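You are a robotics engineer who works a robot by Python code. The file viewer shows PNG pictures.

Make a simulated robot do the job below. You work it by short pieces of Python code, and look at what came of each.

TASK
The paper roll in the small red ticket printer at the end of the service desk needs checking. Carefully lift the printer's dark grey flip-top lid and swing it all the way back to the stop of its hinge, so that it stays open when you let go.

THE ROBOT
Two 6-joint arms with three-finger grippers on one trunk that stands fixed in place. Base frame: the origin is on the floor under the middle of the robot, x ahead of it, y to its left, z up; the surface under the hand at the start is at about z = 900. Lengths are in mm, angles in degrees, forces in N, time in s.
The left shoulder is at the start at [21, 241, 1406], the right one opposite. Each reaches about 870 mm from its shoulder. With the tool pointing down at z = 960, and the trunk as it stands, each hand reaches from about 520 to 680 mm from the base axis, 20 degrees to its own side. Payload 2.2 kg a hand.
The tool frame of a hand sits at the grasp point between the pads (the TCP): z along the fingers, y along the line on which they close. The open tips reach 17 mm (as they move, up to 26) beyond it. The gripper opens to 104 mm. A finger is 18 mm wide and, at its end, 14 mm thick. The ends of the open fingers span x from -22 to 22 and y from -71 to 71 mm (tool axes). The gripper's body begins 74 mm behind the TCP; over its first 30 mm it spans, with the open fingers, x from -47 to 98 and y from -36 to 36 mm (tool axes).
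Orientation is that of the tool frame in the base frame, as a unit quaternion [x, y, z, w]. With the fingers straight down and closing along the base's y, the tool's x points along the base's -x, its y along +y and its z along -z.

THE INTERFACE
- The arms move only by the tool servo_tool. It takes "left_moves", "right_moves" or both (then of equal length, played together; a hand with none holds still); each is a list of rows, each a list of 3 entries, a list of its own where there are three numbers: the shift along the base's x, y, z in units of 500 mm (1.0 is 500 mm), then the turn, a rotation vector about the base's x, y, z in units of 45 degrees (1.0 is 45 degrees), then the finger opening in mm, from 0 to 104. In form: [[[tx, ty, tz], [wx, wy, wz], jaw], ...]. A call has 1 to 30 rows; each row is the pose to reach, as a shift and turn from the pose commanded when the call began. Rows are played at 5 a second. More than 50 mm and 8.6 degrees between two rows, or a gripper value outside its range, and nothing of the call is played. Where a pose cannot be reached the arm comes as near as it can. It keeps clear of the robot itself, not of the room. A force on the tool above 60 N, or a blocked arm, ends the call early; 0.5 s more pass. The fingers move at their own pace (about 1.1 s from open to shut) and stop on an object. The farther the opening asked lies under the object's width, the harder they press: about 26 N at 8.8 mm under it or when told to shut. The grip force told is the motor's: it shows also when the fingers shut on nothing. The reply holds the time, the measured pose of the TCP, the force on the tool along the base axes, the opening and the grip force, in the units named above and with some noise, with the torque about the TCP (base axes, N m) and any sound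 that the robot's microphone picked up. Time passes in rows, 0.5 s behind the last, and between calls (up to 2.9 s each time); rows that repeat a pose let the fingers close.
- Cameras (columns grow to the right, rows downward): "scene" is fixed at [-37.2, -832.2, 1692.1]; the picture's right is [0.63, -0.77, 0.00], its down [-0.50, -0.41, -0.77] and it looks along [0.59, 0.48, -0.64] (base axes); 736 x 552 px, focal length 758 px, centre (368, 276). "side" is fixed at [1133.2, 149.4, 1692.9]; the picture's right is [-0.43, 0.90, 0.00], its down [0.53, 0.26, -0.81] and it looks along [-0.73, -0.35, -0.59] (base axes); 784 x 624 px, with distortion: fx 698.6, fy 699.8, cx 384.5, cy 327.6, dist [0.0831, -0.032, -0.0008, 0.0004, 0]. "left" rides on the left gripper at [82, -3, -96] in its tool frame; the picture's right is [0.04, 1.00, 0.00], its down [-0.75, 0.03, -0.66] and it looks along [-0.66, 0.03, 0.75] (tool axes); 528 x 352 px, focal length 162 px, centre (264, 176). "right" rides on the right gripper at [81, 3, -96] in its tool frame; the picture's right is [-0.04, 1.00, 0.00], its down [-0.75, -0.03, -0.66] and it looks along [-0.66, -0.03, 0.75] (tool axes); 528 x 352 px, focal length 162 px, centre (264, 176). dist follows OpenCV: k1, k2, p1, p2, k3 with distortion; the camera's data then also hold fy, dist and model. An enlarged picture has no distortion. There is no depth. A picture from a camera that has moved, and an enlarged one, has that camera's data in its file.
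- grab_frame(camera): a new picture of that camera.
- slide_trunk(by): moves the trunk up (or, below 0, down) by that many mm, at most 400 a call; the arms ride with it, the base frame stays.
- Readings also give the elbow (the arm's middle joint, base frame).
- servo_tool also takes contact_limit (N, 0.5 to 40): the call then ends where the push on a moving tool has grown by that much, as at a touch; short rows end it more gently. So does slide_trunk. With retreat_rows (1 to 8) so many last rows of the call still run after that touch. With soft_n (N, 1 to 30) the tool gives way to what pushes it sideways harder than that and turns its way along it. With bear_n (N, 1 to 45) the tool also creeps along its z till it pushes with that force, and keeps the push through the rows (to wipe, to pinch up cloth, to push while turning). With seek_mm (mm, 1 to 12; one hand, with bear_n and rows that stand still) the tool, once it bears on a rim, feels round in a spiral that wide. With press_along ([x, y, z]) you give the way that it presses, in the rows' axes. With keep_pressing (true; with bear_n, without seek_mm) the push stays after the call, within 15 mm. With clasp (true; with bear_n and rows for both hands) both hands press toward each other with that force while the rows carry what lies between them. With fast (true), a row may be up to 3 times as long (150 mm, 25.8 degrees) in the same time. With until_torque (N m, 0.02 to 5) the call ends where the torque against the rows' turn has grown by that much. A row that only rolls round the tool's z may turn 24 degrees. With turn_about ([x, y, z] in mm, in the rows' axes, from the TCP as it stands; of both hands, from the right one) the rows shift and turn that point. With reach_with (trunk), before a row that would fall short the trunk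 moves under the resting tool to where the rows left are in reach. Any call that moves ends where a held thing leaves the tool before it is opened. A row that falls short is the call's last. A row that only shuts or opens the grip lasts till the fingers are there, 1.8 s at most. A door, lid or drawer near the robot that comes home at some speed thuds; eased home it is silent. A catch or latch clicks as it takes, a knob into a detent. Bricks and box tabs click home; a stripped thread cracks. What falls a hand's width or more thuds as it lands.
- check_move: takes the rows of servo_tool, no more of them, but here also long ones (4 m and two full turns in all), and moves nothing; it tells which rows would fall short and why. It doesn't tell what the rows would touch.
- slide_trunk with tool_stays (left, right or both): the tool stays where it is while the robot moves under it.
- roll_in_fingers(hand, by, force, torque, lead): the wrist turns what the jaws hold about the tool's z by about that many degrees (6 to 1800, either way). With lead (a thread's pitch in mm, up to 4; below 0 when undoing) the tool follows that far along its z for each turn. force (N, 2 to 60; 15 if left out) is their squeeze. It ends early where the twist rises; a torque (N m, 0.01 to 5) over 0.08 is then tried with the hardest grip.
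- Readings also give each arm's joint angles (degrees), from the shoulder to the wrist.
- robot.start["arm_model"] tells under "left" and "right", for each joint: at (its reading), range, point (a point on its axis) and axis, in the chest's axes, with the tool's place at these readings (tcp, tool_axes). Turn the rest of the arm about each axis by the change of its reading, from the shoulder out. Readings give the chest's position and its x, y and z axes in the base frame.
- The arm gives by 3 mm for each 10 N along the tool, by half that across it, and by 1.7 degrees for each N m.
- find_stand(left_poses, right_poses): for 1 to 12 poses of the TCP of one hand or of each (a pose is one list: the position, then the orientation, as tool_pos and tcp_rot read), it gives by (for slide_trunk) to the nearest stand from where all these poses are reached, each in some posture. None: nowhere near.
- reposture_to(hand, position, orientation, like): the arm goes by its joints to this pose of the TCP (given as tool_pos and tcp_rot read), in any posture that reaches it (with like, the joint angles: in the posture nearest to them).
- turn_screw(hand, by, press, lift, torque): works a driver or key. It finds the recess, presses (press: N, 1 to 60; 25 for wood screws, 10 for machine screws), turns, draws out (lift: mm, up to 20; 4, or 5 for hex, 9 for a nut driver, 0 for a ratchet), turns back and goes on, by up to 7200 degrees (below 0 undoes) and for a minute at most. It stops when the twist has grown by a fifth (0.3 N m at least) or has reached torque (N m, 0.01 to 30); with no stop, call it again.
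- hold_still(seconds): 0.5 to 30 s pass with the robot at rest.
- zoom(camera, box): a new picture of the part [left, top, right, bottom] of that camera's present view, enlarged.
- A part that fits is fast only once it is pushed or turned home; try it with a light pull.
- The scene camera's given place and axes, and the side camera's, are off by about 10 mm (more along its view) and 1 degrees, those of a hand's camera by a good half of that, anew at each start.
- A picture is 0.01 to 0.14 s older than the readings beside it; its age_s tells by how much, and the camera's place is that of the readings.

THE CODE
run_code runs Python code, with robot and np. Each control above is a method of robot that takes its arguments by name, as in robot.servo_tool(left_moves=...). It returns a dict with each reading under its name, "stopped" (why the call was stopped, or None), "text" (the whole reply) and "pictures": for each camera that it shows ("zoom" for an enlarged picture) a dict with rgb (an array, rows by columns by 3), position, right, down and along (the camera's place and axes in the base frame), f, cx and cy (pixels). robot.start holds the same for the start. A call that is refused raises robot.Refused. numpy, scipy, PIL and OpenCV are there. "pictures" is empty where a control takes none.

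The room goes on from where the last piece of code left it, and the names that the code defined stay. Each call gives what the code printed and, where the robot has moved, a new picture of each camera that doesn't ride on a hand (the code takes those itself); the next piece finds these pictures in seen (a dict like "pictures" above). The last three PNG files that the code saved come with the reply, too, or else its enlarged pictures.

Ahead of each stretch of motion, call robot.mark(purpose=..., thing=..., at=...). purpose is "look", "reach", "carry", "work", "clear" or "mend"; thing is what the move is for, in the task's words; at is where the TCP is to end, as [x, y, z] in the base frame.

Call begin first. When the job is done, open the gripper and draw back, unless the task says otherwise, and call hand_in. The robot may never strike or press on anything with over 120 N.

Request:
begin()

```text
The code runs in /workdir/runs/start0.
t: 0.0
left_tool_pos: [614.3, 241.2, 1111.6]
left_tcp_rot: [0.0, 1.0, 0.001, 0.0]
left_force: [-0.4, -0.2, -0.7]
left_torque: [-0.01, 0.0, -0.02]
left_opening: 104.1
left_finger_force: 0.1
left_joint angles: [52.9, 0.0, 0.0, 61.5, 0.0, -114.1, 0.0]
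left_elbow: [311.2, 243.5, 1219.2]
right_tool_pos: [396.7, -412.9, 1296.1]
right_tcp_rot: [0.0, 1.0, 0.0, 0.0]
right_force: [0.3, 0.2, -0.5]
right_torque: [0.0, 0.01, 0.0]
right_opening: 104.1
right_finger_force: 0.1
right_joint angles: [-14.0, 138.1, 0.0, 110.9, 132.2, -60.8, 15.8]
right_elbow: [113.9, -473.7, 1647.1]
trunk travel left (down, up): [-598.0, 143.0]
chest position: [1.6, 0.2, 1406.7]
chest axes: [[1.0, 0.0, -0.005], [0.0, 1.0, 0.0001], [0.005, -0.0001, 1.0]]
at 0 s; pictures: scene, side
```

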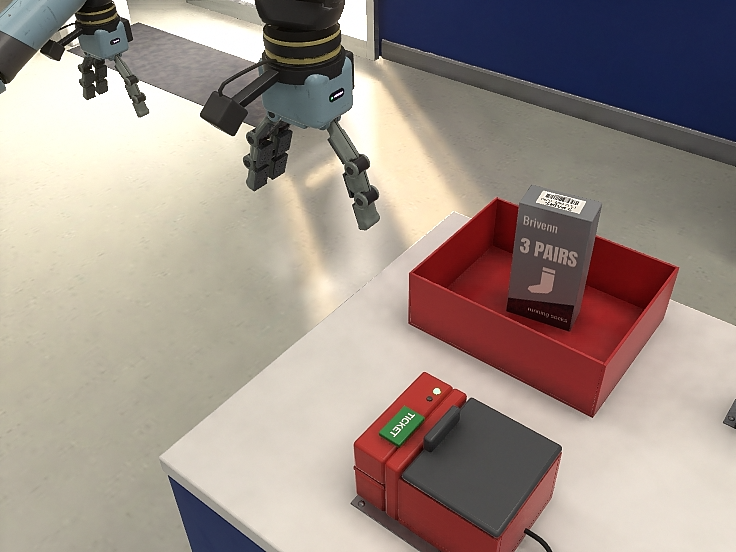

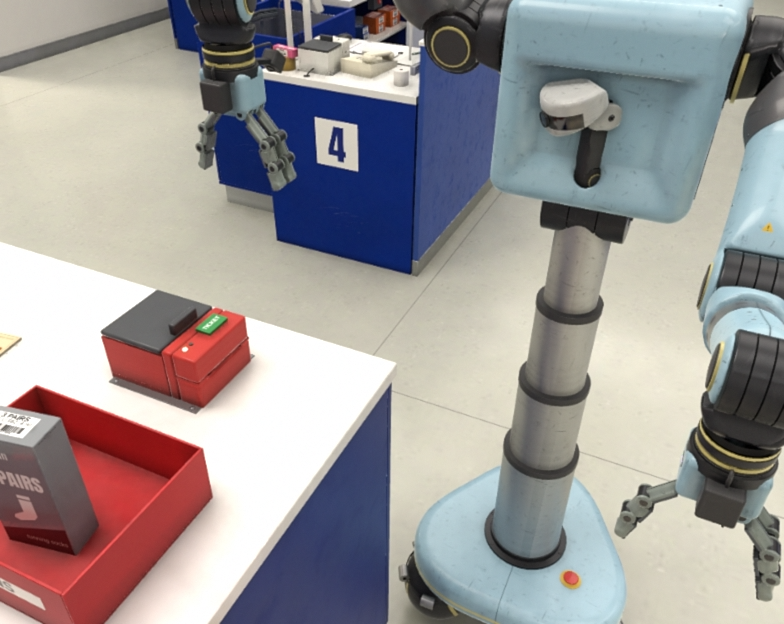

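```python
import pprint
from PIL import Image
print(robot.start.keys())
pprint.pprint(robot.start['arm_model'])
for k,p in robot.start['pictures'].items(): print(k,{a:b for a,b in p.items() if a!='rgb'})
z1=robot.zoom(camera='scene',box=[330,352,600,552])['pictures']['zoom']
z2=robot.zoom(camera='side',box=[85,275,275,425])['pictures']['zoom']
h0=robot.grab_frame(camera='right')['pictures']['right']
for n,p in [('z1',z1),('z2',z2),('h0',h0)]:
    print(n,p['rgb'].shape,{a:b for a,b in p.items() if a!='rgb'})
    Image.fromarray(p['rgb']).save(n+'.png')
```

```text
dict_keys(['stopped', 'text', 't', 'left_tool_pos', 'left_tcp_rot', 'left_force', 'left_torque', 'left_opening', 'left_finger_force', 'left_joint angles', 'left_elbow', 'right_tool_pos', 'right_tcp_rot', 'right_force', 'right_torque', 'right_opening', 'right_finger_force', 'right_joint angles', 'right_elbow', 'trunk travel left (down, up)', 'chest position', 'chest axes', 'pictures', 'arm_model'])
{'left': {'at': [52.9, -0.01, 0.0, 61.49, -0.01, -114.12, -0.01],
          'axis': [[0.0, -1.0, 0.0001],
                   [0.6029, 0.0001, 0.7978],
                   [0.0, 0.0, 0.0],
                   [-0.0001, -1.0, 0.0002],
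                   [-0.9106, 0.0, -0.4133],
                   [0.0, -1.0, -0.0001],
                   [-0.0051, -0.0001, 1.0]],
          'point': [[19.4, 170.3, 0.2],
                    [19.4, 241.3, 0.2],
                    [101.6, 241.3, -61.9],
                    [311.6, 241.3, -182.4],
                    [416.4, 241.3, -168.2],
                    [612.6, 241.3, -79.2],
                    [612.9, 241.3, -134.2]],
          'range': [[-66.0, 170.0],
                    [-23.0, 147.0],
                    [0.0, 0.0],
                    [2.0, 144.0],
                    [-164.0, 164.0],
                    [-115.0, 115.0],
                    [-172.0, 172.0]],
          'slides': [False, False, False, False, False, False, False],
          'tcp': [613.7, 241.3, -291.4],
          'tool_axes': [[-1.0, 0.0002, -0.0051],
                        [0.0002, 1.0, 0.0001],
                        [0.0051, 0.0001, -1.0]]},
 'right': {'at': [-14.04, 138.07, 0.0, 110.86, 132.18, -60.81, 15.77],
           'axis': [[0.0, -1.0, 0.0001],
                    [-0.9702, 0.0, 0.2423],
                    [0.0, 0.0, 0.0],
                    [0.1619, 0.744, 0.6482],
                    [0.8425, 0.2379, -0.4834],
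                    [0.2721, -0.9623, 0.0007],
                    [0.005, 0.0007, -1.0]],
           'point': [[19.4, -170.1, 0.3],
                     [19.4, -241.1, 0.3],
                     [38.0, -309.8, 74.6],
                     [110.8, -470.4, 240.7],
                     [211.8, -465.2, 209.5],
                     [393.3, -414.0, 105.4],
                     [393.6, -414.0, 50.4]],
           'range': [[-66.0, 170.0],
                     [-23.0, 147.0],
                     [0.0, 0.0],
                     [2.0, 144.0],
                     [-164.0, 164.0],
                     [-115.0, 115.0],
                     [-172.0, 172.0]],
           'slides': [False, False, False, False, False, False, False],
           'tcp': [394.4, -413.9, -106.8],
           'tool_axes': [[-1.0, -0.0003, -0.005],
                         [-0.0003, 1.0, 0.0007],
                         [0.005, 0.0007, -1.0]]}}
scene {'position': array([ -37.2, -832.2, 1692.1]), 'right': array([ 0.6321, -0.7749,  0.    ]), 'down': array([-0.4973, -0.4056, -0.767 ]), 'along': array([ 0.5943,  0.4848, -0.6417]), 'f': 758.3, 'cx': 368.0, 'cy': 276.0, 'age_s': 0.093}
right {'position': array([ 317. , -410.5, 1393.4]), 'right': array([0.0401, 0.9992, 0.0018]), 'down': array([ 0.7533, -0.0314,  0.6568]), 'along': array([ 0.6564, -0.0249, -0.754 ]), 'f': 162.1, 'cx': 264.0, 'cy': 176.0, 'age_s': 0.051}
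left {'position': array([ 533.3,  237.1, 1209.1]), 'right': array([-0.0405,  0.9992,  0.0017]), 'down': array([0.7535, 0.0295, 0.6567]), 'along': array([ 0.6561,  0.0279, -0.7541]), 'f': 162.1, 'cx': 264.0, 'cy': 176.0, 'age_s': 0.042}
side {'position': array([1133.2,  149.4, 1692.9]), 'right': array([-0.4347,  0.9006,  0.    ]), 'down': array([ 0.5312,  0.2565, -0.8075]), 'along': array([-0.7272, -0.351 , -0.5899]), 'f': 698.6, 'cx': 384.5, 'cy': 327.6, 'fy': 699.8, 'dist': array([ 0.0831, -0.032 , -0.0008,  0.0004,  0.    ]), 'model': 'radial', 'age_s': 0.065}
z1 (552, 736, 3) {'position': array([ -37.2, -832.2, 1692.1]), 'right': array([ 0.6321, -0.7749,  0.    ]), 'down': array([-0.4973, -0.4056, -0.767 ]), 'along': array([ 0.5943,  0.4848, -0.6417]), 'f': 2067.1, 'cx': 103.6, 'cy': -200.4, 'age_s': 0.093}
z2 (630, 784, 3) {'position': array([1133.2,  149.4, 1692.9]), 'right': array([-0.4347,  0.9006,  0.    ]), 'down': array([ 0.5312,  0.2565, -0.8075]), 'along': array([-0.7272, -0.351 , -0.5899]), 'f': 2938.6, 'cx': 1243.1, 'cy': 221.0, 'age_s': 0.065}
h0 (352, 528, 3) {'position': array([ 317. , -410.5, 1393.4]), 'right': array([0.0401, 0.9992, 0.0018]), 'down': array([ 0.7533, -0.0314,  0.6568]), 'along': array([ 0.6564, -0.0249, -0.754 ]), 'f': 162.1, 'cx': 264.0, 'cy': 176.0, 'age_s': 0.051}
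at 0 s; pictures: z1.png, z2.png, h0.png
```

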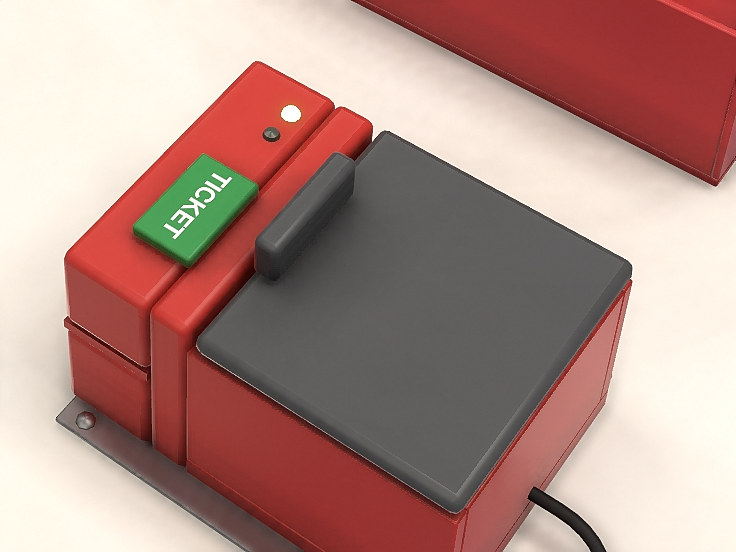

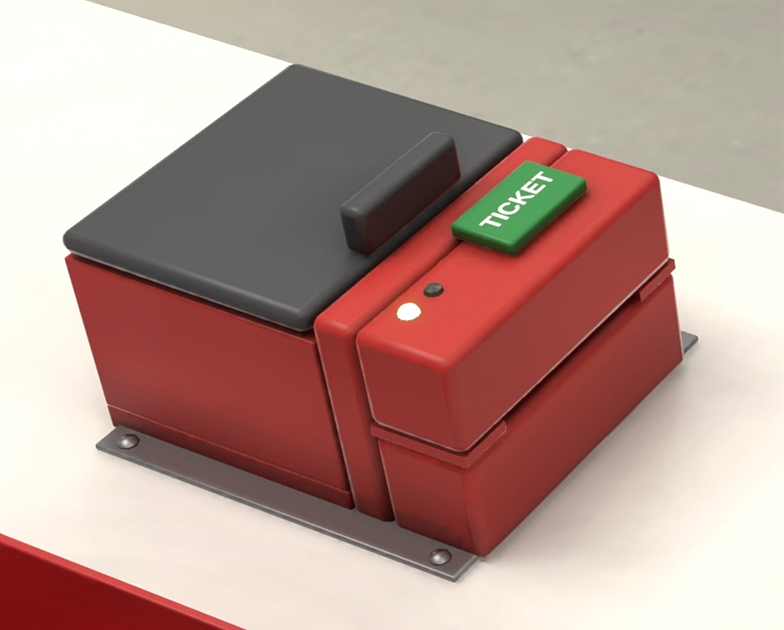

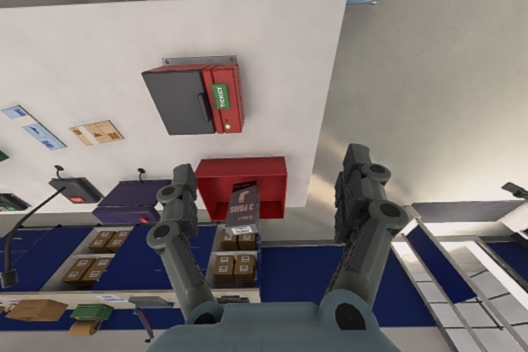

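```python
z3=robot.zoom(camera='right',box=[125,45,265,145])['pictures']['zoom']
z4=robot.zoom(camera='scene',box=[385,380,507,472])['pictures']['zoom']
z5=robot.zoom(camera='side',box=[125,280,255,384])['pictures']['zoom']
for n,p in [('z3',z3),('z4',z4),('z5',z5)]:
    print(n,p['rgb'].shape,{a:b for a,b in p.items() if a!='rgb'})
    Image.fromarray(p['rgb']).save(n+'.png')
```

```text
z3 (352, 528, 3) {'position': array([ 317. , -410.5, 1393.4]), 'right': array([0.0401, 0.9992, 0.0018]), 'down': array([ 0.7533, -0.0314,  0.6568]), 'along': array([ 0.6564, -0.0249, -0.754 ]), 'f': 570.7, 'cx': 506.9, 'cy': 461.1, 'age_s': 0.051}
z4 (552, 736, 3) {'position': array([ -37.2, -832.2, 1692.1]), 'right': array([ 0.6321, -0.7749,  0.    ]), 'down': array([-0.4973, -0.4056, -0.767 ]), 'along': array([ 0.5943,  0.4848, -0.6417]), 'f': 4549.8, 'cx': -100.0, 'cy': -624.0, 'age_s': 0.093}
z5 (630, 784, 3) {'position': array([1133.2,  149.4, 1692.9]), 'right': array([-0.4347,  0.9006,  0.    ]), 'down': array([ 0.5312,  0.2565, -0.8075]), 'along': array([-0.7272, -0.351 , -0.5899]), 'f': 4251.3, 'cx': 1566.3, 'cy': 288.0, 'age_s': 0.065}
at 0 s; pictures: z3.png, z4.png, z5.png
```

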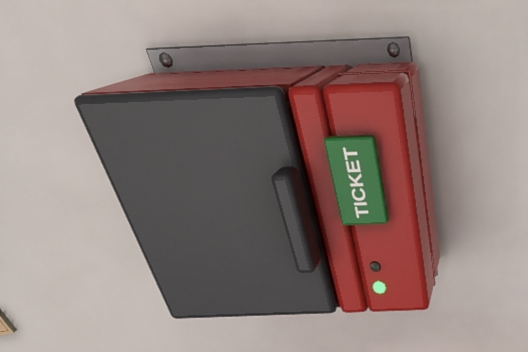

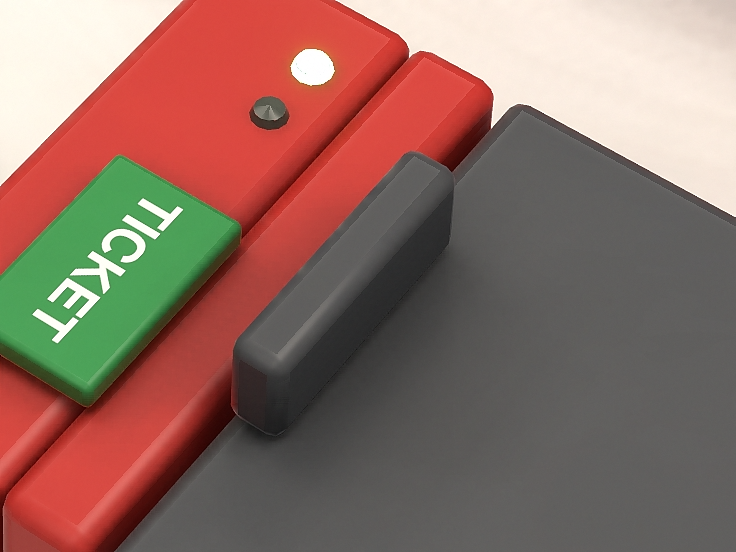

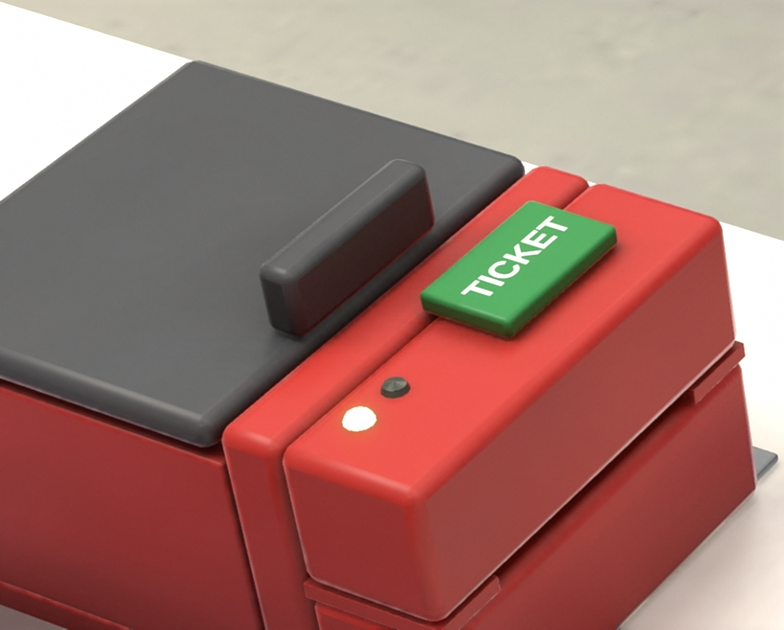

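```python
from scipy.spatial.transform import Rotation as R
from scipy.optimize import least_squares
np.set_printoptions(precision=2,suppress=True)
def ray(p,uv):
    d=p['along']+p['right']*(uv[0]-p['cx'])/p['f']+p['down']*(uv[1]-p['cy'])/p['f']
    return np.array(p['position']),d/np.linalg.norm(d)
def tri(obs):
    A=np.zeros((3,3));b=np.zeros(3)
    for p,uv in obs:
        o,d=ray(p,uv);M=np.eye(3)-np.outer(d,d);A+=M;b+=M@o
    X=np.linalg.solve(A,b)
    return X,[round(float(np.linalg.norm(np.cross(X-ray(p,uv)[0],ray(p,uv)[1]))),1) for p,uv in obs]
def proj(p,X):
    v=np.array(X)-p['position'];return np.array([p['cx']+p['f']*(v@p['right'])/(v@p['along']),p['cy']+p['f']*(v@p['down'])/(v@p['along'])])
pts={'ledW':[(291,113),(408,311),(379,287)],'ledD':[(271,133),(433,289),(375,266)],
'k--':[(189,261),(529,161),(325,138)],'k-+':[(134,228),(585,177),(373,137)],'k++':[(203,154),(516,244),(385,222)],'k+-':[(258,186),(452,223),(343,224)],
'lf-':[(197,343),(520,131),(282,89)],'lf+':[(385,131),(303,318),(335,311)],'lb-':[(458,503),(294,65),(77,98)],'lb+':[(631,263),(66,237),(174,317)],
't-':[(268,243),(443,136),(281,174)],'t+':[(344,158),(352,208),(304,268)],
'screw-+':[(85,419),None,(393,48)],'plate-+':[(55,417),(697,338),(410,37)]}
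for k,v in pts.items():
    print(k,*tri([(p,uv) for p,uv in zip([z1,z2,z3],v) if uv]))
def adj(p,q):
    r=R.from_rotvec(np.radians(q[3:6])).as_matrix();d=dict(p)
    d['position']=p['position']+q[:3]
    for k in('right','down','along'): d[k]=r@p[k]
    return d
names=list(pts)
X0=np.array([tri([(p,uv) for p,uv in zip([z1,z2,z3],pts[k]) if uv])[0] for k in names])
def res(x):
    cams=[adj(p,x[6*i:6*i+6]) for i,p in enumerate([z1,z2,z3])];X=x[18:].reshape(-1,3);r=[]
    for k,P in zip(names,X):
        for c,uv,s in zip(cams,pts[k],[2,2.5,1.2]):
            if uv: r+=list((proj(c,P)-uv)/s)
    for i,s in enumerate([1,1,.55]):
        r+=list(x[6*i:6*i+3]/(7*s))+list(x[6*i+3:6*i+6]/(.6*s))
    return np.array(r)
sol=least_squares(res,np.r_[np.zeros(18),X0.ravel()])
print(sol.x[:18].reshape(3,6),sol.cost)
P=dict(zip(names,sol.x[18:].reshape(-1,3)))
for k in P: print(k,P[k])
```

```text
ledW [ 483.52 -511.31 1010.28] [3.2, 3.3, 4.9]
ledD [ 468.54 -511.3  1010.35] [3.2, 3.4, 4.9]
k-- [ 389.06 -525.98 1014.28] [3.8, 3.9, 5.8]
k-+ [ 388.96 -498.03 1014.6 ] [4.4, 4.4, 6.5]
k++ [ 437.16 -497.32 1015.24] [3.7, 2.8, 4.5]
k+- [ 437.67 -525.82 1015.77] [3.7, 3.8, 5.5]
lf- [ 364.9  -548.58 1006.07] [4.2, 5.3, 7.4]
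lf+ [ 501.98 -547.45 1007.57] [3.2, 3.0, 4.7]
lb- [ 366.32 -666.91 1006.98] [3.2, 3.7, 5.8]
lb+ [ 502.66 -665.22 1008.94] [2.5, 2.2, 3.6]
t- [ 405.37 -552.41 1029.05] [3.1, 3.8, 5.7]
t+ [ 460.73 -552.46 1030.42] [2.5, 3.2, 4.4]
screw-+ [ 360.86 -493.41  897.97] [2.8, 2.8]
plate-+ [ 350.83 -484.27  910.81] [4.9, 4.1, 7.3]
[[ 0.89  6.06 -0.35  0.68  0.28 -0.8 ]
 [ 1.81  1.2   2.54 -0.04 -0.33 -0.43]
 [-0.82 -2.2  -0.66 -0.17  0.07  0.44]] 14.396257666025093
ledW [ 483.26 -508.11 1011.4 ]
ledD [ 468.28 -508.01 1011.58]
k-- [ 389.09 -522.11 1016.03]
k-+ [ 389.27 -494.19 1016.07]
k++ [ 437.16 -494.06 1016.7 ]
k+- [ 437.54 -522.22 1017.16]
lf- [ 365.2  -544.04 1007.53]
lf+ [ 501.47 -544.21 1008.68]
lb- [ 365.85 -661.77 1009.13]
lb+ [ 501.43 -661.33 1010.33]
t- [ 404.84 -548.52 1030.89]
t+ [ 460.12 -549.   1031.92]
screw-+ [ 356.27 -492.09  916.7 ]
plate-+ [ 351.13 -480.04  912.61]
at 0 s; pictures: none, as the robot has not moved
```

```python
f1=robot.zoom(camera='scene',box=[220,100,400,235])['pictures']['zoom']
f2=robot.zoom(camera='side',box=[180,90,315,198])['pictures']['zoom']
f3=robot.zoom(camera='right',box=[130,120,420,313])['pictures']['zoom']
for n,p in [('f1',f1),('f2',f2),('f3',f3)]:
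    Image.fromarray(p['rgb']).save(n+'.png')
import cv2
S0=robot.start['pictures']['scene'];D0=robot.start['pictures']['side']
def und(p,uv):
    K=np.array([[p['f'],0,p['cx']],[0,p['fy'],p['cy']],[0,0,1]])
    n=cv2.undistortPoints(np.array([[uv]],float),K,np.array(p['dist']))[0,0]
    return (p['cx']+p['f']*n[0],p['cy']+p['f']*n[1])
Sa=adj(S0,sol.x[:6]);Da=adj(D0,sol.x[6:12])
print('corner',tri([(Sa,(160,457)),(Da,und(D0,(396,363)))]))
print('tray',tri([(Sa,(410,272)),(Da,und(D0,(203,447)))]),tri([(Sa,(606,365)),(Da,und(D0,(37,386)))]),tri([(Sa,(409,323)),(Da,und(D0,(212,497)))]))
```

```text
corner (array([ 257.52, -245.11,  906.72]), [0.2, 0.2])
tray (array([ 643.18, -352.28, 1011.73]), [0.1, 0.1]) (array([ 643.82, -647.07, 1011.34]), [0.7, 0.7]) (array([ 644.44, -353.26,  912.81]), [0.7, 0.7])
at 0 s; pictures: f1.png, f2.png, f3.png
```

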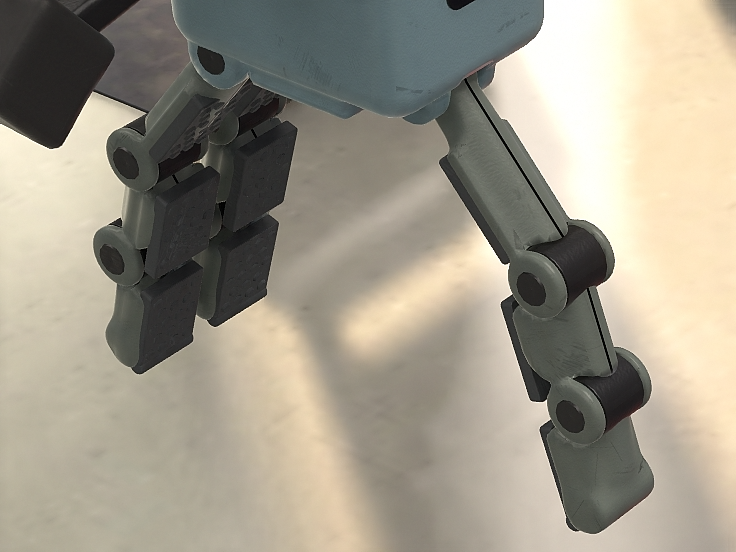

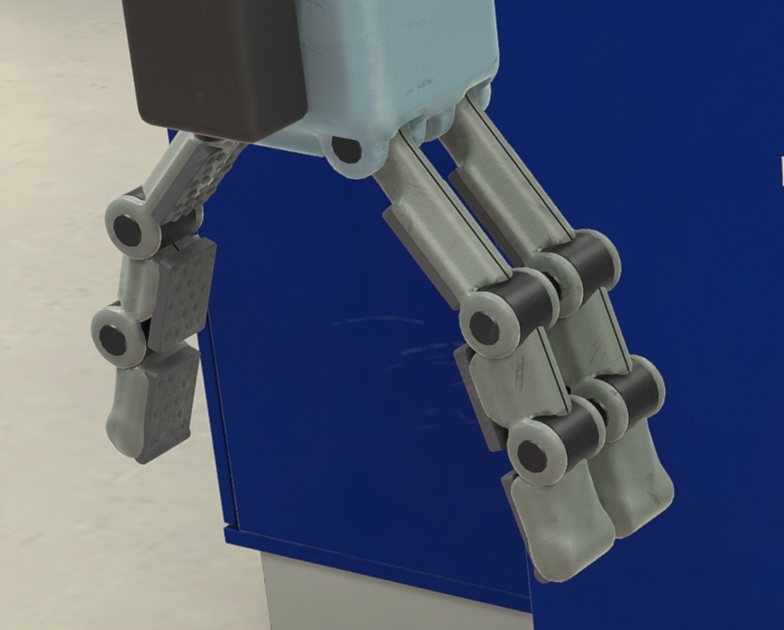

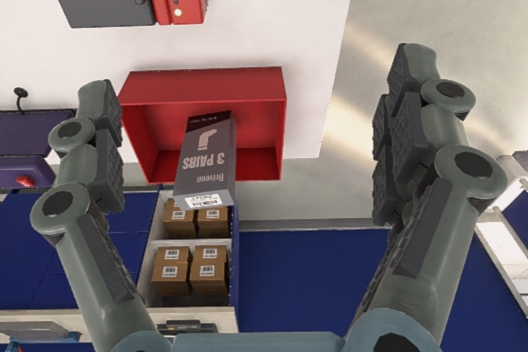

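```python
M=robot.start['arm_model']['right']
at=np.array(M['at']);AX=np.array(M['axis']);PT=np.array(M['point']);RG=np.array(M['range'])
CH=np.array(robot.start['chest position']);CA=np.array(robot.start['chest axes']).T
idx=[0,1,3,4,5,6]
def rod(a,t):
    a=np.array(a,float);a=a/np.linalg.norm(a);K=np.array([[0,-a[2],a[1]],[a[2],0,-a[0]],[-a[1],a[0],0]]);t=np.radians(t)
    return np.eye(3)+np.sin(t)*K+(1-np.cos(t))*K@K
def fk(q,dz=0):
    Rm=np.eye(3);t=np.zeros(3);js=[]
    for k,i in enumerate(idx):
        js.append(Rm@PT[i]+t)
        r=rod(AX[i],q[k]-at[i]);t=t+Rm@(PT[i]-r@PT[i]);Rm=Rm@r
    c=CH+[0,0,dz]
    return c+CA@(Rm@np.array(M['tcp'])+t),CA@Rm@np.array(M['tool_axes']).T,[c+CA@j for j in js]
def ik(p,Rt,q0,dz=0):
    def f(q):
        a,b,_=fk(q,dz);return np.r_[a-p,200*R.from_matrix(b@Rt.T).as_rotvec()]
    s=least_squares(f,np.clip(q0,RG[idx,0]+.1,RG[idx,1]-.1),bounds=(RG[idx,0],RG[idx,1]),max_nfev=60)
    return s.x,np.linalg.norm(s.fun)
q0=at[idx];print(fk(q0))
Rd=np.diag([-1.,1,-1])
H=np.array([432,-660,1003.])
def poseA(a,th,flip=False):
    Rt=rod([0,1,0],-a)@Rd
    if flip: Rt=Rt@np.diag([-1.,-1,1])
    p=np.array([425,-549,1009+2+24*np.cos(np.radians(a))+22*np.sin(np.radians(a))])
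    r=rod([1,0,0],th);return H+r@(p-H),r@Rt
rng=np.random.default_rng(0)
def allik(p,Rt,dz,n=14):
    out=[]
    for i in range(n):
        q,e=ik(p,Rt,q0 if i==0 else rng.uniform(RG[idx,0],RG[idx,1]),dz)
        if e<1 and not any(np.abs(q-o).max()<3 for o in out): out.append(q)
    return out
for a in (40,50,60,70):
  for dz in (0,-150,-300):
    for q in allik(*poseA(a,0),dz):
        qq=q;last=0;ql=q
        for th in range(5,126,5):
            qq,e=ik(*poseA(a,th),qq,dz)
            if e>2:break
            last=th;ql=qq
        print(a,dz,q.round(),'elbow',fk(q,dz)[2][2].round(),'max',last,ql.round())
```

```text
(array([ 395.47, -413.69, 1297.89]), array([[-1., -0.,  0.],
       [-0.,  1.,  0.],
       [-0.,  0., -1.]]), [array([  21.  , -169.9 , 1406.89]), array([  21.  , -240.9 , 1406.88]), array([ 113.6 , -470.22, 1646.8 ]), array([ 214.45, -465.02, 1615.09]), array([ 395.43, -413.81, 1510.09]), array([ 395.45, -413.81, 1455.09])])
70 0 [-41.  74. 100. -80. -21. 153.] elbow [ -17. -571. 1317.] max 5 [-47.  82.  99. -83. -26. 167.]
70 0 [-41.  74. 100. 100.  21. -27.] elbow [ -17. -571. 1317.] max 5 [-47.  82.  99.  97.  27. -13.]
at 0 s; pictures: none, as the robot has not moved
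```

```python
def wrist_sols(W,dz):
    # analytic shoulder/elbow solutions for a wrist point
    w=CA.T@(W-CH-[0,0,dz]);sh=PT[1];d=np.linalg.norm(w-sh)
    if d>DD.max() or d<DD.min(): return []
    e=np.interp(d,DD[::-1],EE[::-1])
    v=PT[3]+rod(AX[3],e-at[3])@(PT[5]-PT[3])-sh
    a1=AX[1]/np.linalg.norm(AX[1]);a0=AX[0]/np.linalg.norm(AX[0])
    vp=v-a1*(a1@v);A=vp@a0;B=np.cross(a1,v)@a0;C=(w-sh)@a0-(a1@v)*(a1@a0)
    r=np.hypot(A,B)
    if abs(C)>r: return []
    out=[]
    for s in(1,-1):
        t=np.degrees(np.arctan2(B,A)+s*np.arccos(C/r));q2=(at[1]+t+120)%360-120
        v2=rod(a1,t)@v;u=w-sh
        v2p=v2-a0*(a0@v2);up=u-a0*(a0@u)
        q1=(at[0]+np.degrees(np.arctan2(np.cross(v2p,up)@a0,v2p@up))+128)%360-128
        if RG[0,0]<=q1<=RG[0,1] and RG[1,0]<=q2<=RG[1,1]: out.append(np.array([q1,q2,e]))
    return out
EE=np.linspace(2,144,143);DD=np.array([np.linalg.norm(PT[3]+rod(AX[3],e-at[3])@(PT[5]-PT[3])-PT[1]) for e in EE])
print(DD[[0,5,10,20,40,-1]])
k=np.argmax(DD);EE=EE[k:];DD=DD[k:]
def sols(p,Rt,dz):
    W=p-212.2*Rt[:,2];o=[]
    for s in wrist_sols(W,dz):
        _,Rm,js=fk(np.r_[s,0,0,0],dz)
        b=np.degrees(np.arccos(np.clip(Rm[:,2]@Rt[:,2],-1,1)))
        if b<114:o.append((s,b,js[2]))
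    return o
def ranges(p,Rt):
    res={}
    for dz in range(-590,141,10):
        for s,b,el in sols(p,Rt,dz): res.setdefault('lo' if s[1]<90 else 'hi',[]).append(dz)
    o=''
    for k,v in res.items():
        v=np.array(sorted(set(v)));sp=np.split(v,np.where(np.diff(v)>10)[0]+1);o+=k+str([(int(x[0]),int(x[-1])) for x in sp])+' '
    return o
for a in (20,35,45,50,55,60,70):
    for th in (0,20,40,60,80,95,110,120):
        p,Rt=poseA(a,th);print(a,th,(p-212*Rt[:,2]).round(),ranges(p,Rt))
```

```text
[660.99 662.51 662.78 659.53 638.05 262.99]
20 0 [ 352. -549. 1240.] hi[(-590, -270), (-60, 60)] lo[(-310, -270), (-60, 140)] 
20 20 [ 352. -637. 1264.] hi[(-550, -240), (-40, 70)] lo[(-290, -240), (-40, 140)] 
20 40 [ 352. -727. 1256.] hi[(-440, 0)] lo[(-240, 140)] 
20 60 [ 352. -810. 1218.] hi[(-220, -200)] 
20 80 [ 352. -874. 1154.] 
20 95 [ 352. -906. 1093.] 
20 110 [ 352. -921. 1026.] 
20 120 [ 352. -921.  980.] 
35 0 [ 303. -549. 1217.] hi[(-590, -400), (20, 60)] lo[(-420, -400), (20, 140)] 
35 20 [ 303. -629. 1242.] hi[(-590, -370), (40, 80)] lo[(-400, -370), (40, 140)] 
35 40 [ 303. -712. 1238.] hi[(-530, -330), (-10, 40)] lo[(-370, -330), (-10, 140)] 
35 60 [ 303. -790. 1206.] hi[(-440, -70)] lo[(-330, 40)] 
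35 80 [ 303. -851. 1149.] 
35 95 [ 303. -883. 1095.] 
35 110 [ 303. -899. 1034.] 
35 120 [ 303. -901.  992.] 
45 0 [ 275. -549. 1193.] hi[(-590, -450), (30, 50)] lo[(-480, -450), (30, 140)] 
45 20 [ 275. -621. 1220.] hi[(-590, -430), (50, 70)] lo[(-460, -430), (50, 140)] 
45 40 [ 275. -697. 1220.] hi[(-590, -400), (30, 50)] lo[(-450, -400), (30, 140)] 
45 60 [ 275. -769. 1194.] hi[(-520, -360), (-70, -30)] lo[(-440, -360), (-70, 90)] 
45 80 [ 275. -828. 1145.] hi[(-430, -170)] lo[(-420, -90)] 
45 95 [ 275. -859. 1097.] 
45 110 [ 275. -877. 1042.] 
45 120 [ 275. -880. 1004.] 
50 0 [ 263. -549. 1180.] hi[(-590, -480), (30, 40)] lo[(-510, -480), (30, 140)] 
50 20 [ 263. -616. 1207.] hi[(-590, -450), (50, 70)] lo[(-490, -450), (50, 140)] 
50 40 [ 263. -688. 1210.] hi[(-590, -430), (30, 50)] lo[(-480, -430), (30, 140)] 
50 60 [ 263. -757. 1187.] hi[(-550, -400), (-40, -20)] lo[(-480, -400), (-40, 110)] 
50 80 [ 263. -815. 1143.] hi[(-490, -330), (-190, -130)] lo[(-490, -330), (-190, -40)] 
50 95 [ 263. -846. 1098.] hi[(-430, -250)] lo[(-430, -190)] 
50 110 [ 263. -864. 1047.] 
50 120 [ 263. -868. 1011.] 
55 0 [ 251. -549. 1164.] hi[(-590, -510), (20, 30)] lo[(-540, -510), (20, 140)] 
55 20 [ 251. -611. 1193.] hi[(-590, -480), (50, 60)] lo[(-530, -480), (50, 140)] 
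55 40 [ 251. -679. 1198.] hi[(-590, -460), (40, 50)] lo[(-520, -460), (40, 140)] 
55 60 [ 251. -744. 1180.] hi[(-590, -430), (-20, -10)] lo[(-590, -580), (-540, -430), (-20, 130)] 
55 80 [ 251. -800. 1140.] hi[(-530, -400), (-130, -100)] lo[(-530, -400), (-130, 0)] 
55 95 [ 251. -830. 1100.] hi[(-500, -340), (-270, -190)] lo[(-500, -340), (-270, -120)] 
55 110 [ 251. -850. 1052.] hi[(-480, -290)] lo[(-480, -230)] 
55 120 [ 251. -855. 1018.] hi[(-480, -350)] lo[(-480, -300)] 
60 0 [ 241. -549. 1148.] hi[(-590, -530), (10, 20)] lo[(-580, -530), (10, 140)] 
60 20 [ 241. -605. 1177.] hi[(-590, -500), (40, 50)] lo[(-560, -500), (40, 140)] 
60 40 [ 241. -668. 1185.] hi[(-590, -480), (40, 40)] lo[(-560, -480), (40, 140)] 
60 60 [ 241. -730. 1172.] hi[(-590, -460), (-10, 0)] lo[(-590, -460), (-10, 140)] 
60 80 [ 241. -784. 1138.] hi[(-570, -440), (-90, -80)] lo[(-570, -440), (-90, 40)] 
60 95 [ 241. -814. 1101.] hi[(-550, -430), (-180, -150)] lo[(-550, -430), (-180, -60)] 
60 110 [ 241. -834. 1058.] hi[(-540, -410), (-290, -230)] lo[(-540, -410), (-290, -160)] 
60 120 [ 241. -841. 1027.] hi[(-550, -280)] lo[(-550, -210)] 
70 0 [ 226. -549. 1112.] hi[(-590, -580), (-10, -10)] lo[(-590, -580), (-10, 140)] 
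70 20 [ 226. -593. 1144.] hi[(-590, -550), (20, 20)] lo[(-590, -550), (20, 140)] 
70 40 [ 226. -645. 1158.] hi[(-590, -530), (30, 30)] lo[(-590, -530), (30, 140)] 
70 60 [ 226. -699. 1154.] hi[(-590, -510), (10, 10)] lo[(-590, -510), (10, 140)] 
70 80 [ 226. -748. 1131.] hi[(-590, -500), (-50, -50)] lo[(-590, -500), (-50, 90)] 
70 95 [ 226. -779. 1104.] hi[(-590, -500), (-100, -100)] lo[(-590, -500), (-100, 20)] 
70 110 [ 226. -801. 1070.] hi[(-590, -510), (-170, -160)] lo[(-590, -510), (-170, -50)] 
70 120 [ 226. -810. 1044.] hi[(-590, -520), (-210, -190)] lo[(-590, -520), (-210, -100)]
at 0 s; pictures: none, as the robot has not moved
```

```python
def poseB(th,phi,case=2,gam=3.5,tabc=np.array([432.5,-549,1026.]),H=np.array([432,-660,1003.]),px=6.5,pz=18):
    s=1 if case==1 else -1
    R0=np.array([[0,s,0],[s,0,0],[0,0,-1.]]).T
    Rl=rod([1,0,0],th)
    Rt=Rl@rod([0,1,0],-s*gam)@rod([1,0,0],phi-th)@R0
    c=H+Rl@(tabc-H)
    return c-Rt@np.array([s*px,0,pz]),Rt
for case in(2,1):
  for ph0 in(-30,-45):
    q=q0.copy();print('case',case,ph0)
    p,Rt=poseB(0,ph0,case);p=p-50*Rt[:,2];ps,Rs,_=fk(q0);rv=R.from_matrix(Rt@Rs.T).as_rotvec()
    for u in np.linspace(0,1,6)[1:]:
        q,e=ik(ps+u*(p-ps),R.from_rotvec(u*rv).as_matrix()@Rs,q);print('  app',round(u,1),q.round(),round(e,1))
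    for th in(0,20,40,60,80,95,110,120):
        p,Rt=poseB(th,min(ph0+th,5),case);q,e=ik(p,Rt,q);print(th,p.round(),q.round(),round(e,1),fk(q)[2][2].round())
```

```text
case 2 -30
  app 0.2 [-23. 141. 107. 130. -59.  -2.] 0.0
  app 0.4 [-32. 143. 104. 125. -56. -17.] 0.0
  app 0.6 [-41. 146. 102. 118. -53. -29.] 0.0
  app 0.8 [-48. 147. 100. 109. -49. -39.] 1.3
  app 1.0 [-55. 147.  99.  96. -45. -46.] 4.2
0 [ 434. -546. 1045.] [-63. 147.  92.  95. -41. -45.] 0.0 [ 291. -430. 1507.]
20 [ 434. -567. 1081.] [-54. 133.  86. 122. -42. -85.] 0.0 [ 230. -490. 1521.]
40 [ 434. -598. 1109.] [ -53.  128.   71.  147.  -54. -114.] 0.0 [ 208. -513. 1507.]
60 [ 433. -632. 1128.] [ -53.  126.   65.  148.  -59. -120.] 0.0 [ 202. -519. 1502.]
80 [ 433. -671. 1134.] [ -58.  126.   54.  154.  -63. -129.] 0.0 [ 207. -520. 1486.]
95 [ 433. -701. 1129.] [ -66.  126.   44.  162.  -66. -136.] 0.0 [ 218. -518. 1462.]
110 [ 433. -728. 1117.] [ -66.  124.   44.  162.  -62. -138.] 13.4 [ 209. -525. 1456.]
120 [ 432. -743. 1105.] [ -66.  123.   45.  162.  -59. -139.] 23.2 [ 202. -530. 1453.]
case 2 -45
  app 0.2 [-25. 144. 107. 130. -59.  -1.] 0.0
  app 0.4 [-34. 147. 105. 123. -57. -13.] 8.0
  app 0.6 [-41. 147. 106. 111. -53. -20.] 22.7
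  app 0.8 [-48. 147. 106.  94. -50. -24.] 34.1
  app 1.0 [-56. 147. 106.  74. -50. -26.] 40.8
0 [ 434. -541. 1043.] [-64. 147.  99.  74. -48. -26.] 28.4 [ 294. -428. 1504.]
20 [ 434. -562. 1082.] [-55. 140.  93.  99. -43. -58.] 0.0 [ 254. -463. 1530.]
40 [ 434. -595. 1110.] [-50. 129.  80. 129. -49. -98.] 0.0 [ 204. -509. 1522.]
60 [ 433. -632. 1128.] [ -53.  126.   65.  148.  -59. -120.] 0.0 [ 202. -519. 1502.]
80 [ 433. -671. 1134.] [ -58.  126.   54.  154.  -63. -129.] 0.0 [ 207. -520. 1486.]
95 [ 433. -701. 1129.] [ -66.  126.   44.  162.  -66. -136.] 0.0 [ 218. -518. 1462.]
110 [ 433. -728. 1117.] [ -66.  124.   44.  162.  -62. -138.] 13.4 [ 209. -525. 1456.]
120 [ 432. -743. 1105.] [ -66.  123.   45.  162.  -59. -139.] 23.2 [ 202. -530. 1453.]
case 1 -30
  app 0.2 [-17. 133. 114. 116. -56.  43.] 0.0
  app 0.4 [-22. 131. 116. 101. -52.  71.] 0.0
  app 0.6 [-31. 133. 115.  89. -48.  99.] 0.0
  app 0.8 [-42. 138. 111.  82. -45. 126.] 0.0
  app 1.0 [-53. 144. 104.  82. -44. 148.] 0.0
0 [ 431. -546. 1045.] [-61. 143.  98.  80. -39. 149.] 0.0 [ 276. -447. 1512.]
20 [ 431. -567. 1081.] [-49. 128.  91. 111. -38. 106.] 0.0 [ 203. -510. 1522.]
40 [ 431. -598. 1109.] [-48. 122.  77. 140. -49.  73.] 0.0 [ 178. -530. 1508.]
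60 [ 432. -632. 1128.] [-49. 122.  69. 144. -55.  67.] 0.0 [ 180. -531. 1504.]
80 [ 432. -671. 1134.] [-56. 124.  57. 152. -60.  59.] 0.0 [ 197. -525. 1489.]
95 [ 432. -701. 1129.] [-65. 126.  44. 162. -66.  51.] 0.0 [ 217. -519. 1462.]
110 [ 432. -728. 1117.] [-66. 124.  44. 161. -63.  50.] 16.4 [ 211. -524. 1457.]
120 [ 433. -743. 1105.] [-66. 123.  45. 160. -60.  49.] 28.2 [ 206. -528. 1455.]
case 1 -45
  app 0.2 [-16. 134. 117. 112. -54.  47.] 0.0
  app 0.4 [-24. 134. 121.  91. -50.  82.] 0.0
  app 0.6 [-36. 141. 120.  76. -48. 117.] 0.0
  app 0.8 [-48. 147. 116.  69. -50. 146.] 6.3
  app 1.0 [-57. 147. 110.  67. -51. 166.] 30.3
0 [ 431. -541. 1043.] [-64. 147. 101.  66. -49. 166.] 19.6 [ 294. -428. 1503.]
20 [ 431. -562. 1082.] [-53. 136.  97.  88. -41. 134.] 0.0 [ 236. -479. 1532.]
40 [ 431. -595. 1110.] [-45. 124.  85. 121. -45.  91.] 0.0 [ 178. -526. 1520.]
60 [ 432. -632. 1128.] [-49. 122.  69. 144. -55.  67.] 0.0 [ 180. -531. 1504.]
80 [ 432. -671. 1134.] [-56. 124.  57. 152. -60.  59.] 0.0 [ 197. -525. 1489.]
95 [ 432. -701. 1129.] [-65. 126.  44. 162. -66.  51.] 0.0 [ 217. -519. 1462.]
110 [ 432. -728. 1117.] [-66. 124.  44. 161. -63.  50.] 16.4 [ 211. -524. 1457.]
120 [ 433. -743. 1105.] [-66. 123.  45. 160. -60.  49.] 28.2 [ 206. -528. 1455.]
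at 0 s; pictures: none, as the robot has not moved
```

```python
for case in (2,1):
  print('case',case)
  for th,ph in[(0,-45),(0,-35),(0,-30),(0,-25),(0,-20),(30,0),(60,10),(80,10),(90,5),(90,10),(100,5),(110,0),(110,5),(120,0),(130,-5)]:
    p,Rt=poseB(th,ph,case);print(th,ph,(p-212*Rt[:,2]).round(),ranges(p,Rt),'| hover' if th==0 else '',ranges(p+[0,0,45],Rt) if th==0 else '')
```

```text
case 2
0 -45 [ 443. -391. 1193.] lo[(-50, 140)]  | hover lo[(0, 140)] 
0 -35 [ 444. -422. 1218.] hi[(-330, -50)] lo[(-20, 140)]  | hover hi[(-280, -10)] lo[(20, 140)] 
0 -30 [ 445. -440. 1228.] hi[(-360, 0)] lo[(-20, 140)]  | hover hi[(-320, 50)] lo[(30, 140)] 
0 -25 [ 445. -458. 1237.] hi[(-390, 20)] lo[(-20, 140)]  | hover hi[(-340, 60)] lo[(30, 140)] 
0 -20 [ 446. -476. 1244.] hi[(-410, 20)] lo[(-20, 140)]  | hover hi[(-370, 70)] lo[(30, 140)] 
30 0 [ 445. -582. 1308.] hi[(-450, 60)] lo[(-10, 140)]   
60 10 [ 442. -671. 1336.] hi[(-340, 40)] lo[(0, 140)]   
80 10 [ 438. -710. 1342.] hi[(-270, 10)] lo[(-20, 140)]   
90 5 [ 434. -709. 1343.] hi[(-280, 10)] lo[(-50, 140)]   
90 10 [ 435. -729. 1339.] hi[(-230, -30)] lo[(-50, 100)]   
100 5 [ 432. -728. 1337.] hi[(-250, -20)] lo[(-80, 110)]   
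110 0 [ 428. -726. 1329.] hi[(-270, -20)] lo[(-120, 110)]   
110 5 [ 429. -746. 1328.] hi[(-210, -70)] lo[(-210, -200), (-130, 50)]   
120 0 [ 426. -742. 1318.] hi[(-240, -60)] lo[(-240, 60)]   
130 -5 [ 423. -736. 1303.] hi[(-280, -50)] lo[(-280, 70)]   
case 1
0 -45 [ 422. -391. 1193.] hi[(-300, -120)] lo[(-70, 140)]  | hover hi[(-260, -80)] lo[(-30, 140)] 
0 -35 [ 421. -422. 1218.] hi[(-380, 10)] lo[(-50, 140)]  | hover hi[(-340, 50)] lo[(-10, 140)] 
0 -30 [ 420. -440. 1228.] hi[(-410, 20)] lo[(-50, 140)]  | hover hi[(-360, 70)] lo[(-10, 140)] 
0 -25 [ 420. -458. 1237.] hi[(-430, 30)] lo[(-60, 140)]  | hover hi[(-390, 80)] lo[(-20, 140)] 
0 -20 [ 419. -476. 1244.] hi[(-450, 40)] lo[(-70, 140)]  | hover hi[(-410, 80)] lo[(-30, 140)] 
30 0 [ 420. -582. 1308.] hi[(-480, 80)] lo[(-80, 140)]   
60 10 [ 423. -671. 1336.] hi[(-370, 60)] lo[(-50, 140)]   
80 10 [ 427. -710. 1342.] hi[(-290, 20)] lo[(-40, 140)]   
90 5 [ 431. -709. 1343.] hi[(-290, 20)] lo[(-50, 140)]   
90 10 [ 430. -729. 1339.] hi[(-250, -20)] lo[(-50, 110)]   
100 5 [ 433. -728. 1337.] hi[(-240, -20)] lo[(-80, 100)]   
110 0 [ 437. -726. 1329.] hi[(-250, -30)] lo[(-110, 90)]   
110 5 [ 436. -746. 1328.] hi[(-180, -90)] lo[(-180, 30)]   
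120 0 [ 439. -742. 1318.] hi[(-200, -100)] lo[(-200, 20)]   
130 -5 [ 442. -736. 1303.] hi[(-230, -100)] lo[(-230, 20)]
at 0 s; pictures: none, as the robot has not moved
```

```python
for dz in(-100,-130):
    q=q0.copy();print('dz',dz)
    p,Rt=poseB(0,-30,2);p=p+[0,5,32];ps,Rs,_=fk(q0,dz);rv=R.from_matrix(Rt@Rs.T).as_rotvec()
    for u in np.linspace(0,1,6)[1:]:
        q,e=ik(ps+u*(p-ps),R.from_rotvec(u*rv).as_matrix()@Rs,q,dz);print('  app',round(u,1),q.round(),round(e,1))
    for th in(0,20,40,60,80,95,110,120):
        p,Rt=poseB(th,np.interp(th,[0,40,80,110,120],[-30,10,10,4,0]),2);q,e=ik(p,Rt,q,dz);print(th,p.round(),q.round(),round(e,1),fk(q,dz)[2][2].round())
Image.fromarray(robot.start['pictures']['left']['rgb']).save('l0.png')
```

```text
dz -100
  app 0.2 [-21. 140. 106. 130. -62.  -3.] 0.0
  app 0.4 [-27. 142. 103. 126. -62. -20.] 0.0
  app 0.6 [-33. 143. 101. 119. -60. -34.] 0.0
  app 0.8 [-38. 143. 101. 110. -58. -46.] 0.0
  app 1.0 [-41. 142. 101.  99. -55. -56.] 0.0
0 [ 434. -546. 1045.] [-46. 142.  99.  97. -52. -54.] 0.0 [ 239. -452. 1470.]
20 [ 434. -567. 1081.] [-37. 130.  89. 119. -57. -85.] 0.0 [ 180. -503. 1464.]
40 [ 434. -599. 1109.] [ -40.  126.   69.  145.  -70. -115.] 0.0 [ 175. -519. 1439.]
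60 [ 434. -634. 1127.] [ -42.  126.   60.  148.  -75. -122.] 0.0 [ 179. -520. 1433.]
80 [ 433. -673. 1133.] [ -49.  126.   48.  154.  -79. -130.] 0.0 [ 193. -519. 1415.]
95 [ 433. -701. 1129.] [ -53.  126.   42.  155.  -78. -134.] 0.0 [ 201. -519. 1402.]
110 [ 433. -727. 1117.] [ -59.  126.   36.  158.  -77. -137.] 0.0 [ 209. -519. 1384.]
120 [ 432. -742. 1106.] [ -59.  125.   38.  155.  -72. -136.] 0.0 [ 206. -522. 1383.]
dz -130
  app 0.2 [-21. 141. 106. 131. -63.  -3.] 0.0
  app 0.4 [-26. 143. 103. 127. -63. -20.] 0.0
  app 0.6 [-31. 144. 101. 120. -62. -35.] 0.0
  app 0.8 [-34. 143. 101. 112. -61. -48.] 0.0
  app 1.0 [-37. 142. 101. 100. -59. -59.] 0.0
0 [ 434. -546. 1045.] [-42. 141. 100.  98. -55. -56.] 0.0 [ 223. -456. 1455.]
20 [ 434. -567. 1081.] [-33. 130.  89. 119. -61. -86.] 0.0 [ 168. -503. 1445.]
40 [ 434. -599. 1109.] [ -37.  126.   68.  144.  -74. -114.] 0.0 [ 167. -518. 1420.]
60 [ 434. -634. 1127.] [ -39.  126.   59.  147.  -78. -121.] 0.0 [ 173. -518. 1414.]
80 [ 433. -673. 1133.] [ -46.  127.   47.  153.  -83. -130.] 0.0 [ 190. -517. 1395.]
95 [ 433. -701. 1129.] [ -50.  126.   40.  154.  -82. -133.] 0.0 [ 198. -517. 1382.]
110 [ 433. -727. 1117.] [ -56.  126.   35.  156.  -81. -137.] 0.0 [ 206. -518. 1365.]
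120 [ 432. -742. 1106.] [ -55.  125.   37.  153.  -75. -135.] 0.0 [ 202. -521. 1365.]
at 0 s; pictures: l0.png
```

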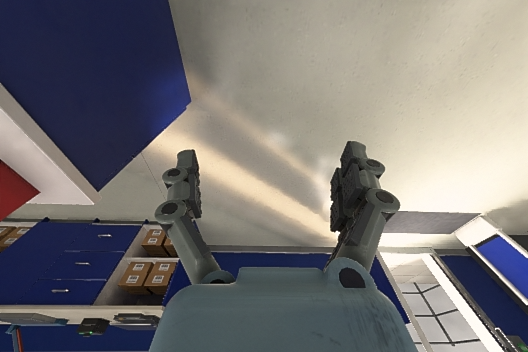

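```python
robot.mark(purpose='reach',thing="printer's dark grey flip-top lid",at=[397,-413,1186])
r=robot.slide_trunk(by=-110);print(r['text'])
r1=r
z6=robot.zoom(camera='right',box=[90,20,260,133])['pictures']['zoom']
Image.fromarray(z6['rgb']).resize((1056,704),Image.LANCZOS).save('z6.png')
print({a:b for a,b in z6.items() if a!='rgb'})
```

```text
t: 1.9
left_tool_pos: [614.5, 240.9, 1002.2]
left_tcp_rot: [0.0, 1.0, 0.001, 0.0]
left_force: [0.5, -0.5, -0.5]
left_torque: [-0.02, 0.02, 0.01]
left_opening: 104.1
left_finger_force: 0.0
left_joint angles: [53.0, -0.1, 0.0, 63.5, -0.1, -115.2, 0.0]
left_elbow: [312.0, 240.2, 1107.5]
right_tool_pos: [396.5, -413.7, 1187.5]
right_tcp_rot: [0.0, 1.0, 0.0, 0.0]
right_force: [-0.4, -1.0, 0.0]
right_torque: [0.03, 0.0, -0.03]
right_opening: 104.1
right_finger_force: 0.1
right_joint angles: [-12.1, 137.2, 0.0, 111.6, 131.2, -61.4, 16.6]
right_elbow: [113.8, -472.7, 1537.4]
trunk travel left (down, up): [-488.0, 253.0]
chest position: [6.0, 0.6, 1296.3]
chest axes: [[0.9997, 0.0, -0.0227], [0.0, 1.0, 0.0], [0.0227, 0.0, 0.9997]]
{'position': array([ 316.1, -410.8, 1283.5]), 'right': array([0.04, 1.  , 0.  ]), 'down': array([ 0.75, -0.03,  0.66]), 'along': array([ 0.66, -0.03, -0.75]), 'f': 503.5, 'cx': 540.4, 'cy': 485.0, 'age_s': 0.05}
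at 2 s; pictures: scene, side, z6.png
```

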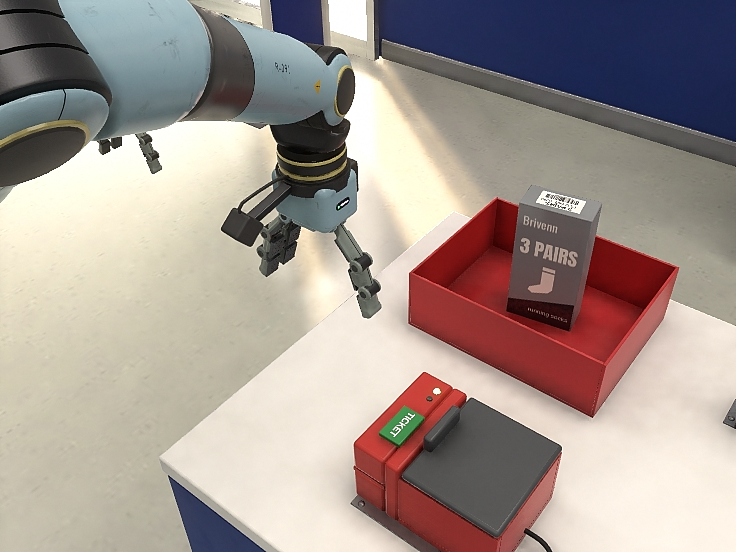

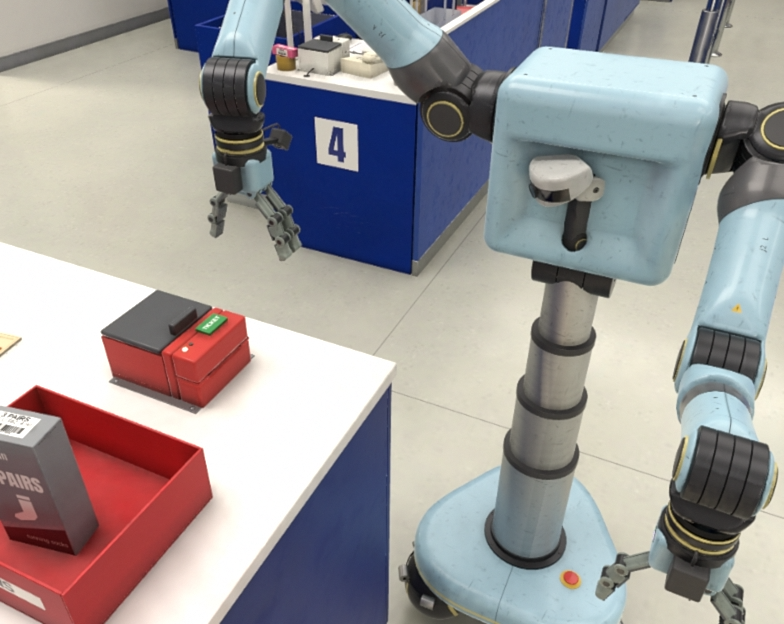

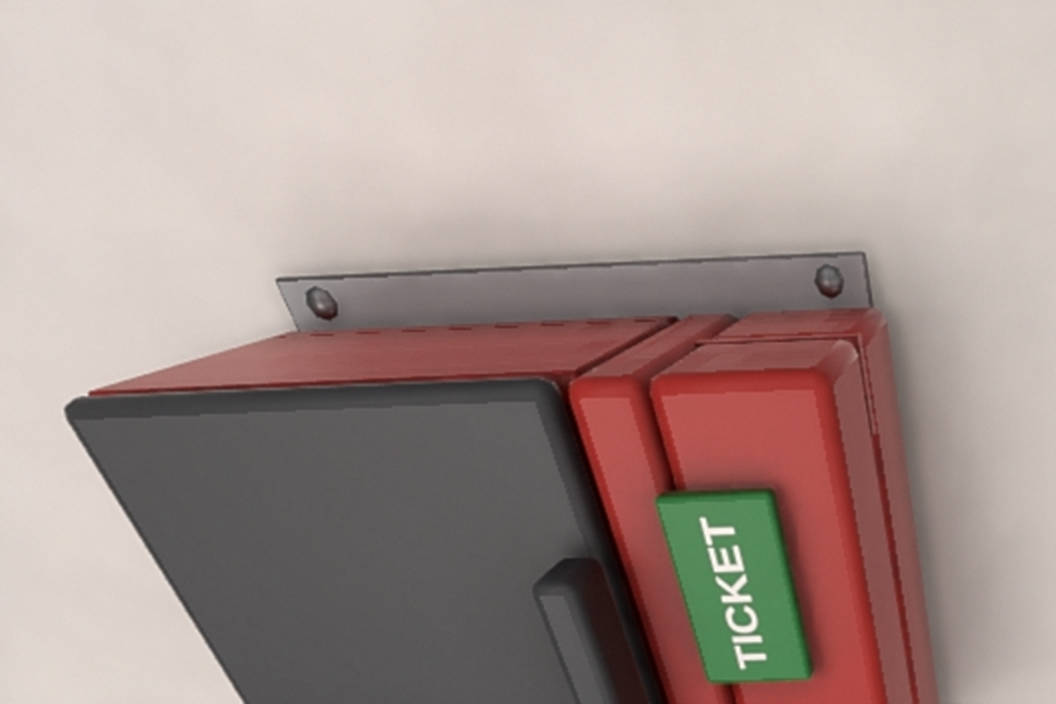

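```python
CH=np.array(r1['chest position']);CA=np.array(r1['chest axes']).T
z7=robot.zoom(camera='right',box=[135,90,255,170])['pictures']['zoom']
Image.fromarray(z7['rgb']).resize((1056,704),Image.LANCZOS).save('z7.png')
f4=robot.zoom(camera='scene',box=[240,210,400,330])['pictures']['zoom']
f5=robot.zoom(camera='side',box=[190,170,321,275])['pictures']['zoom']
Image.fromarray(f4['rgb']).save('f4.png');Image.fromarray(f5['rgb']).save('f5.png')
```

```text
at 2 s; pictures: z7.png, f4.png, f5.png
```

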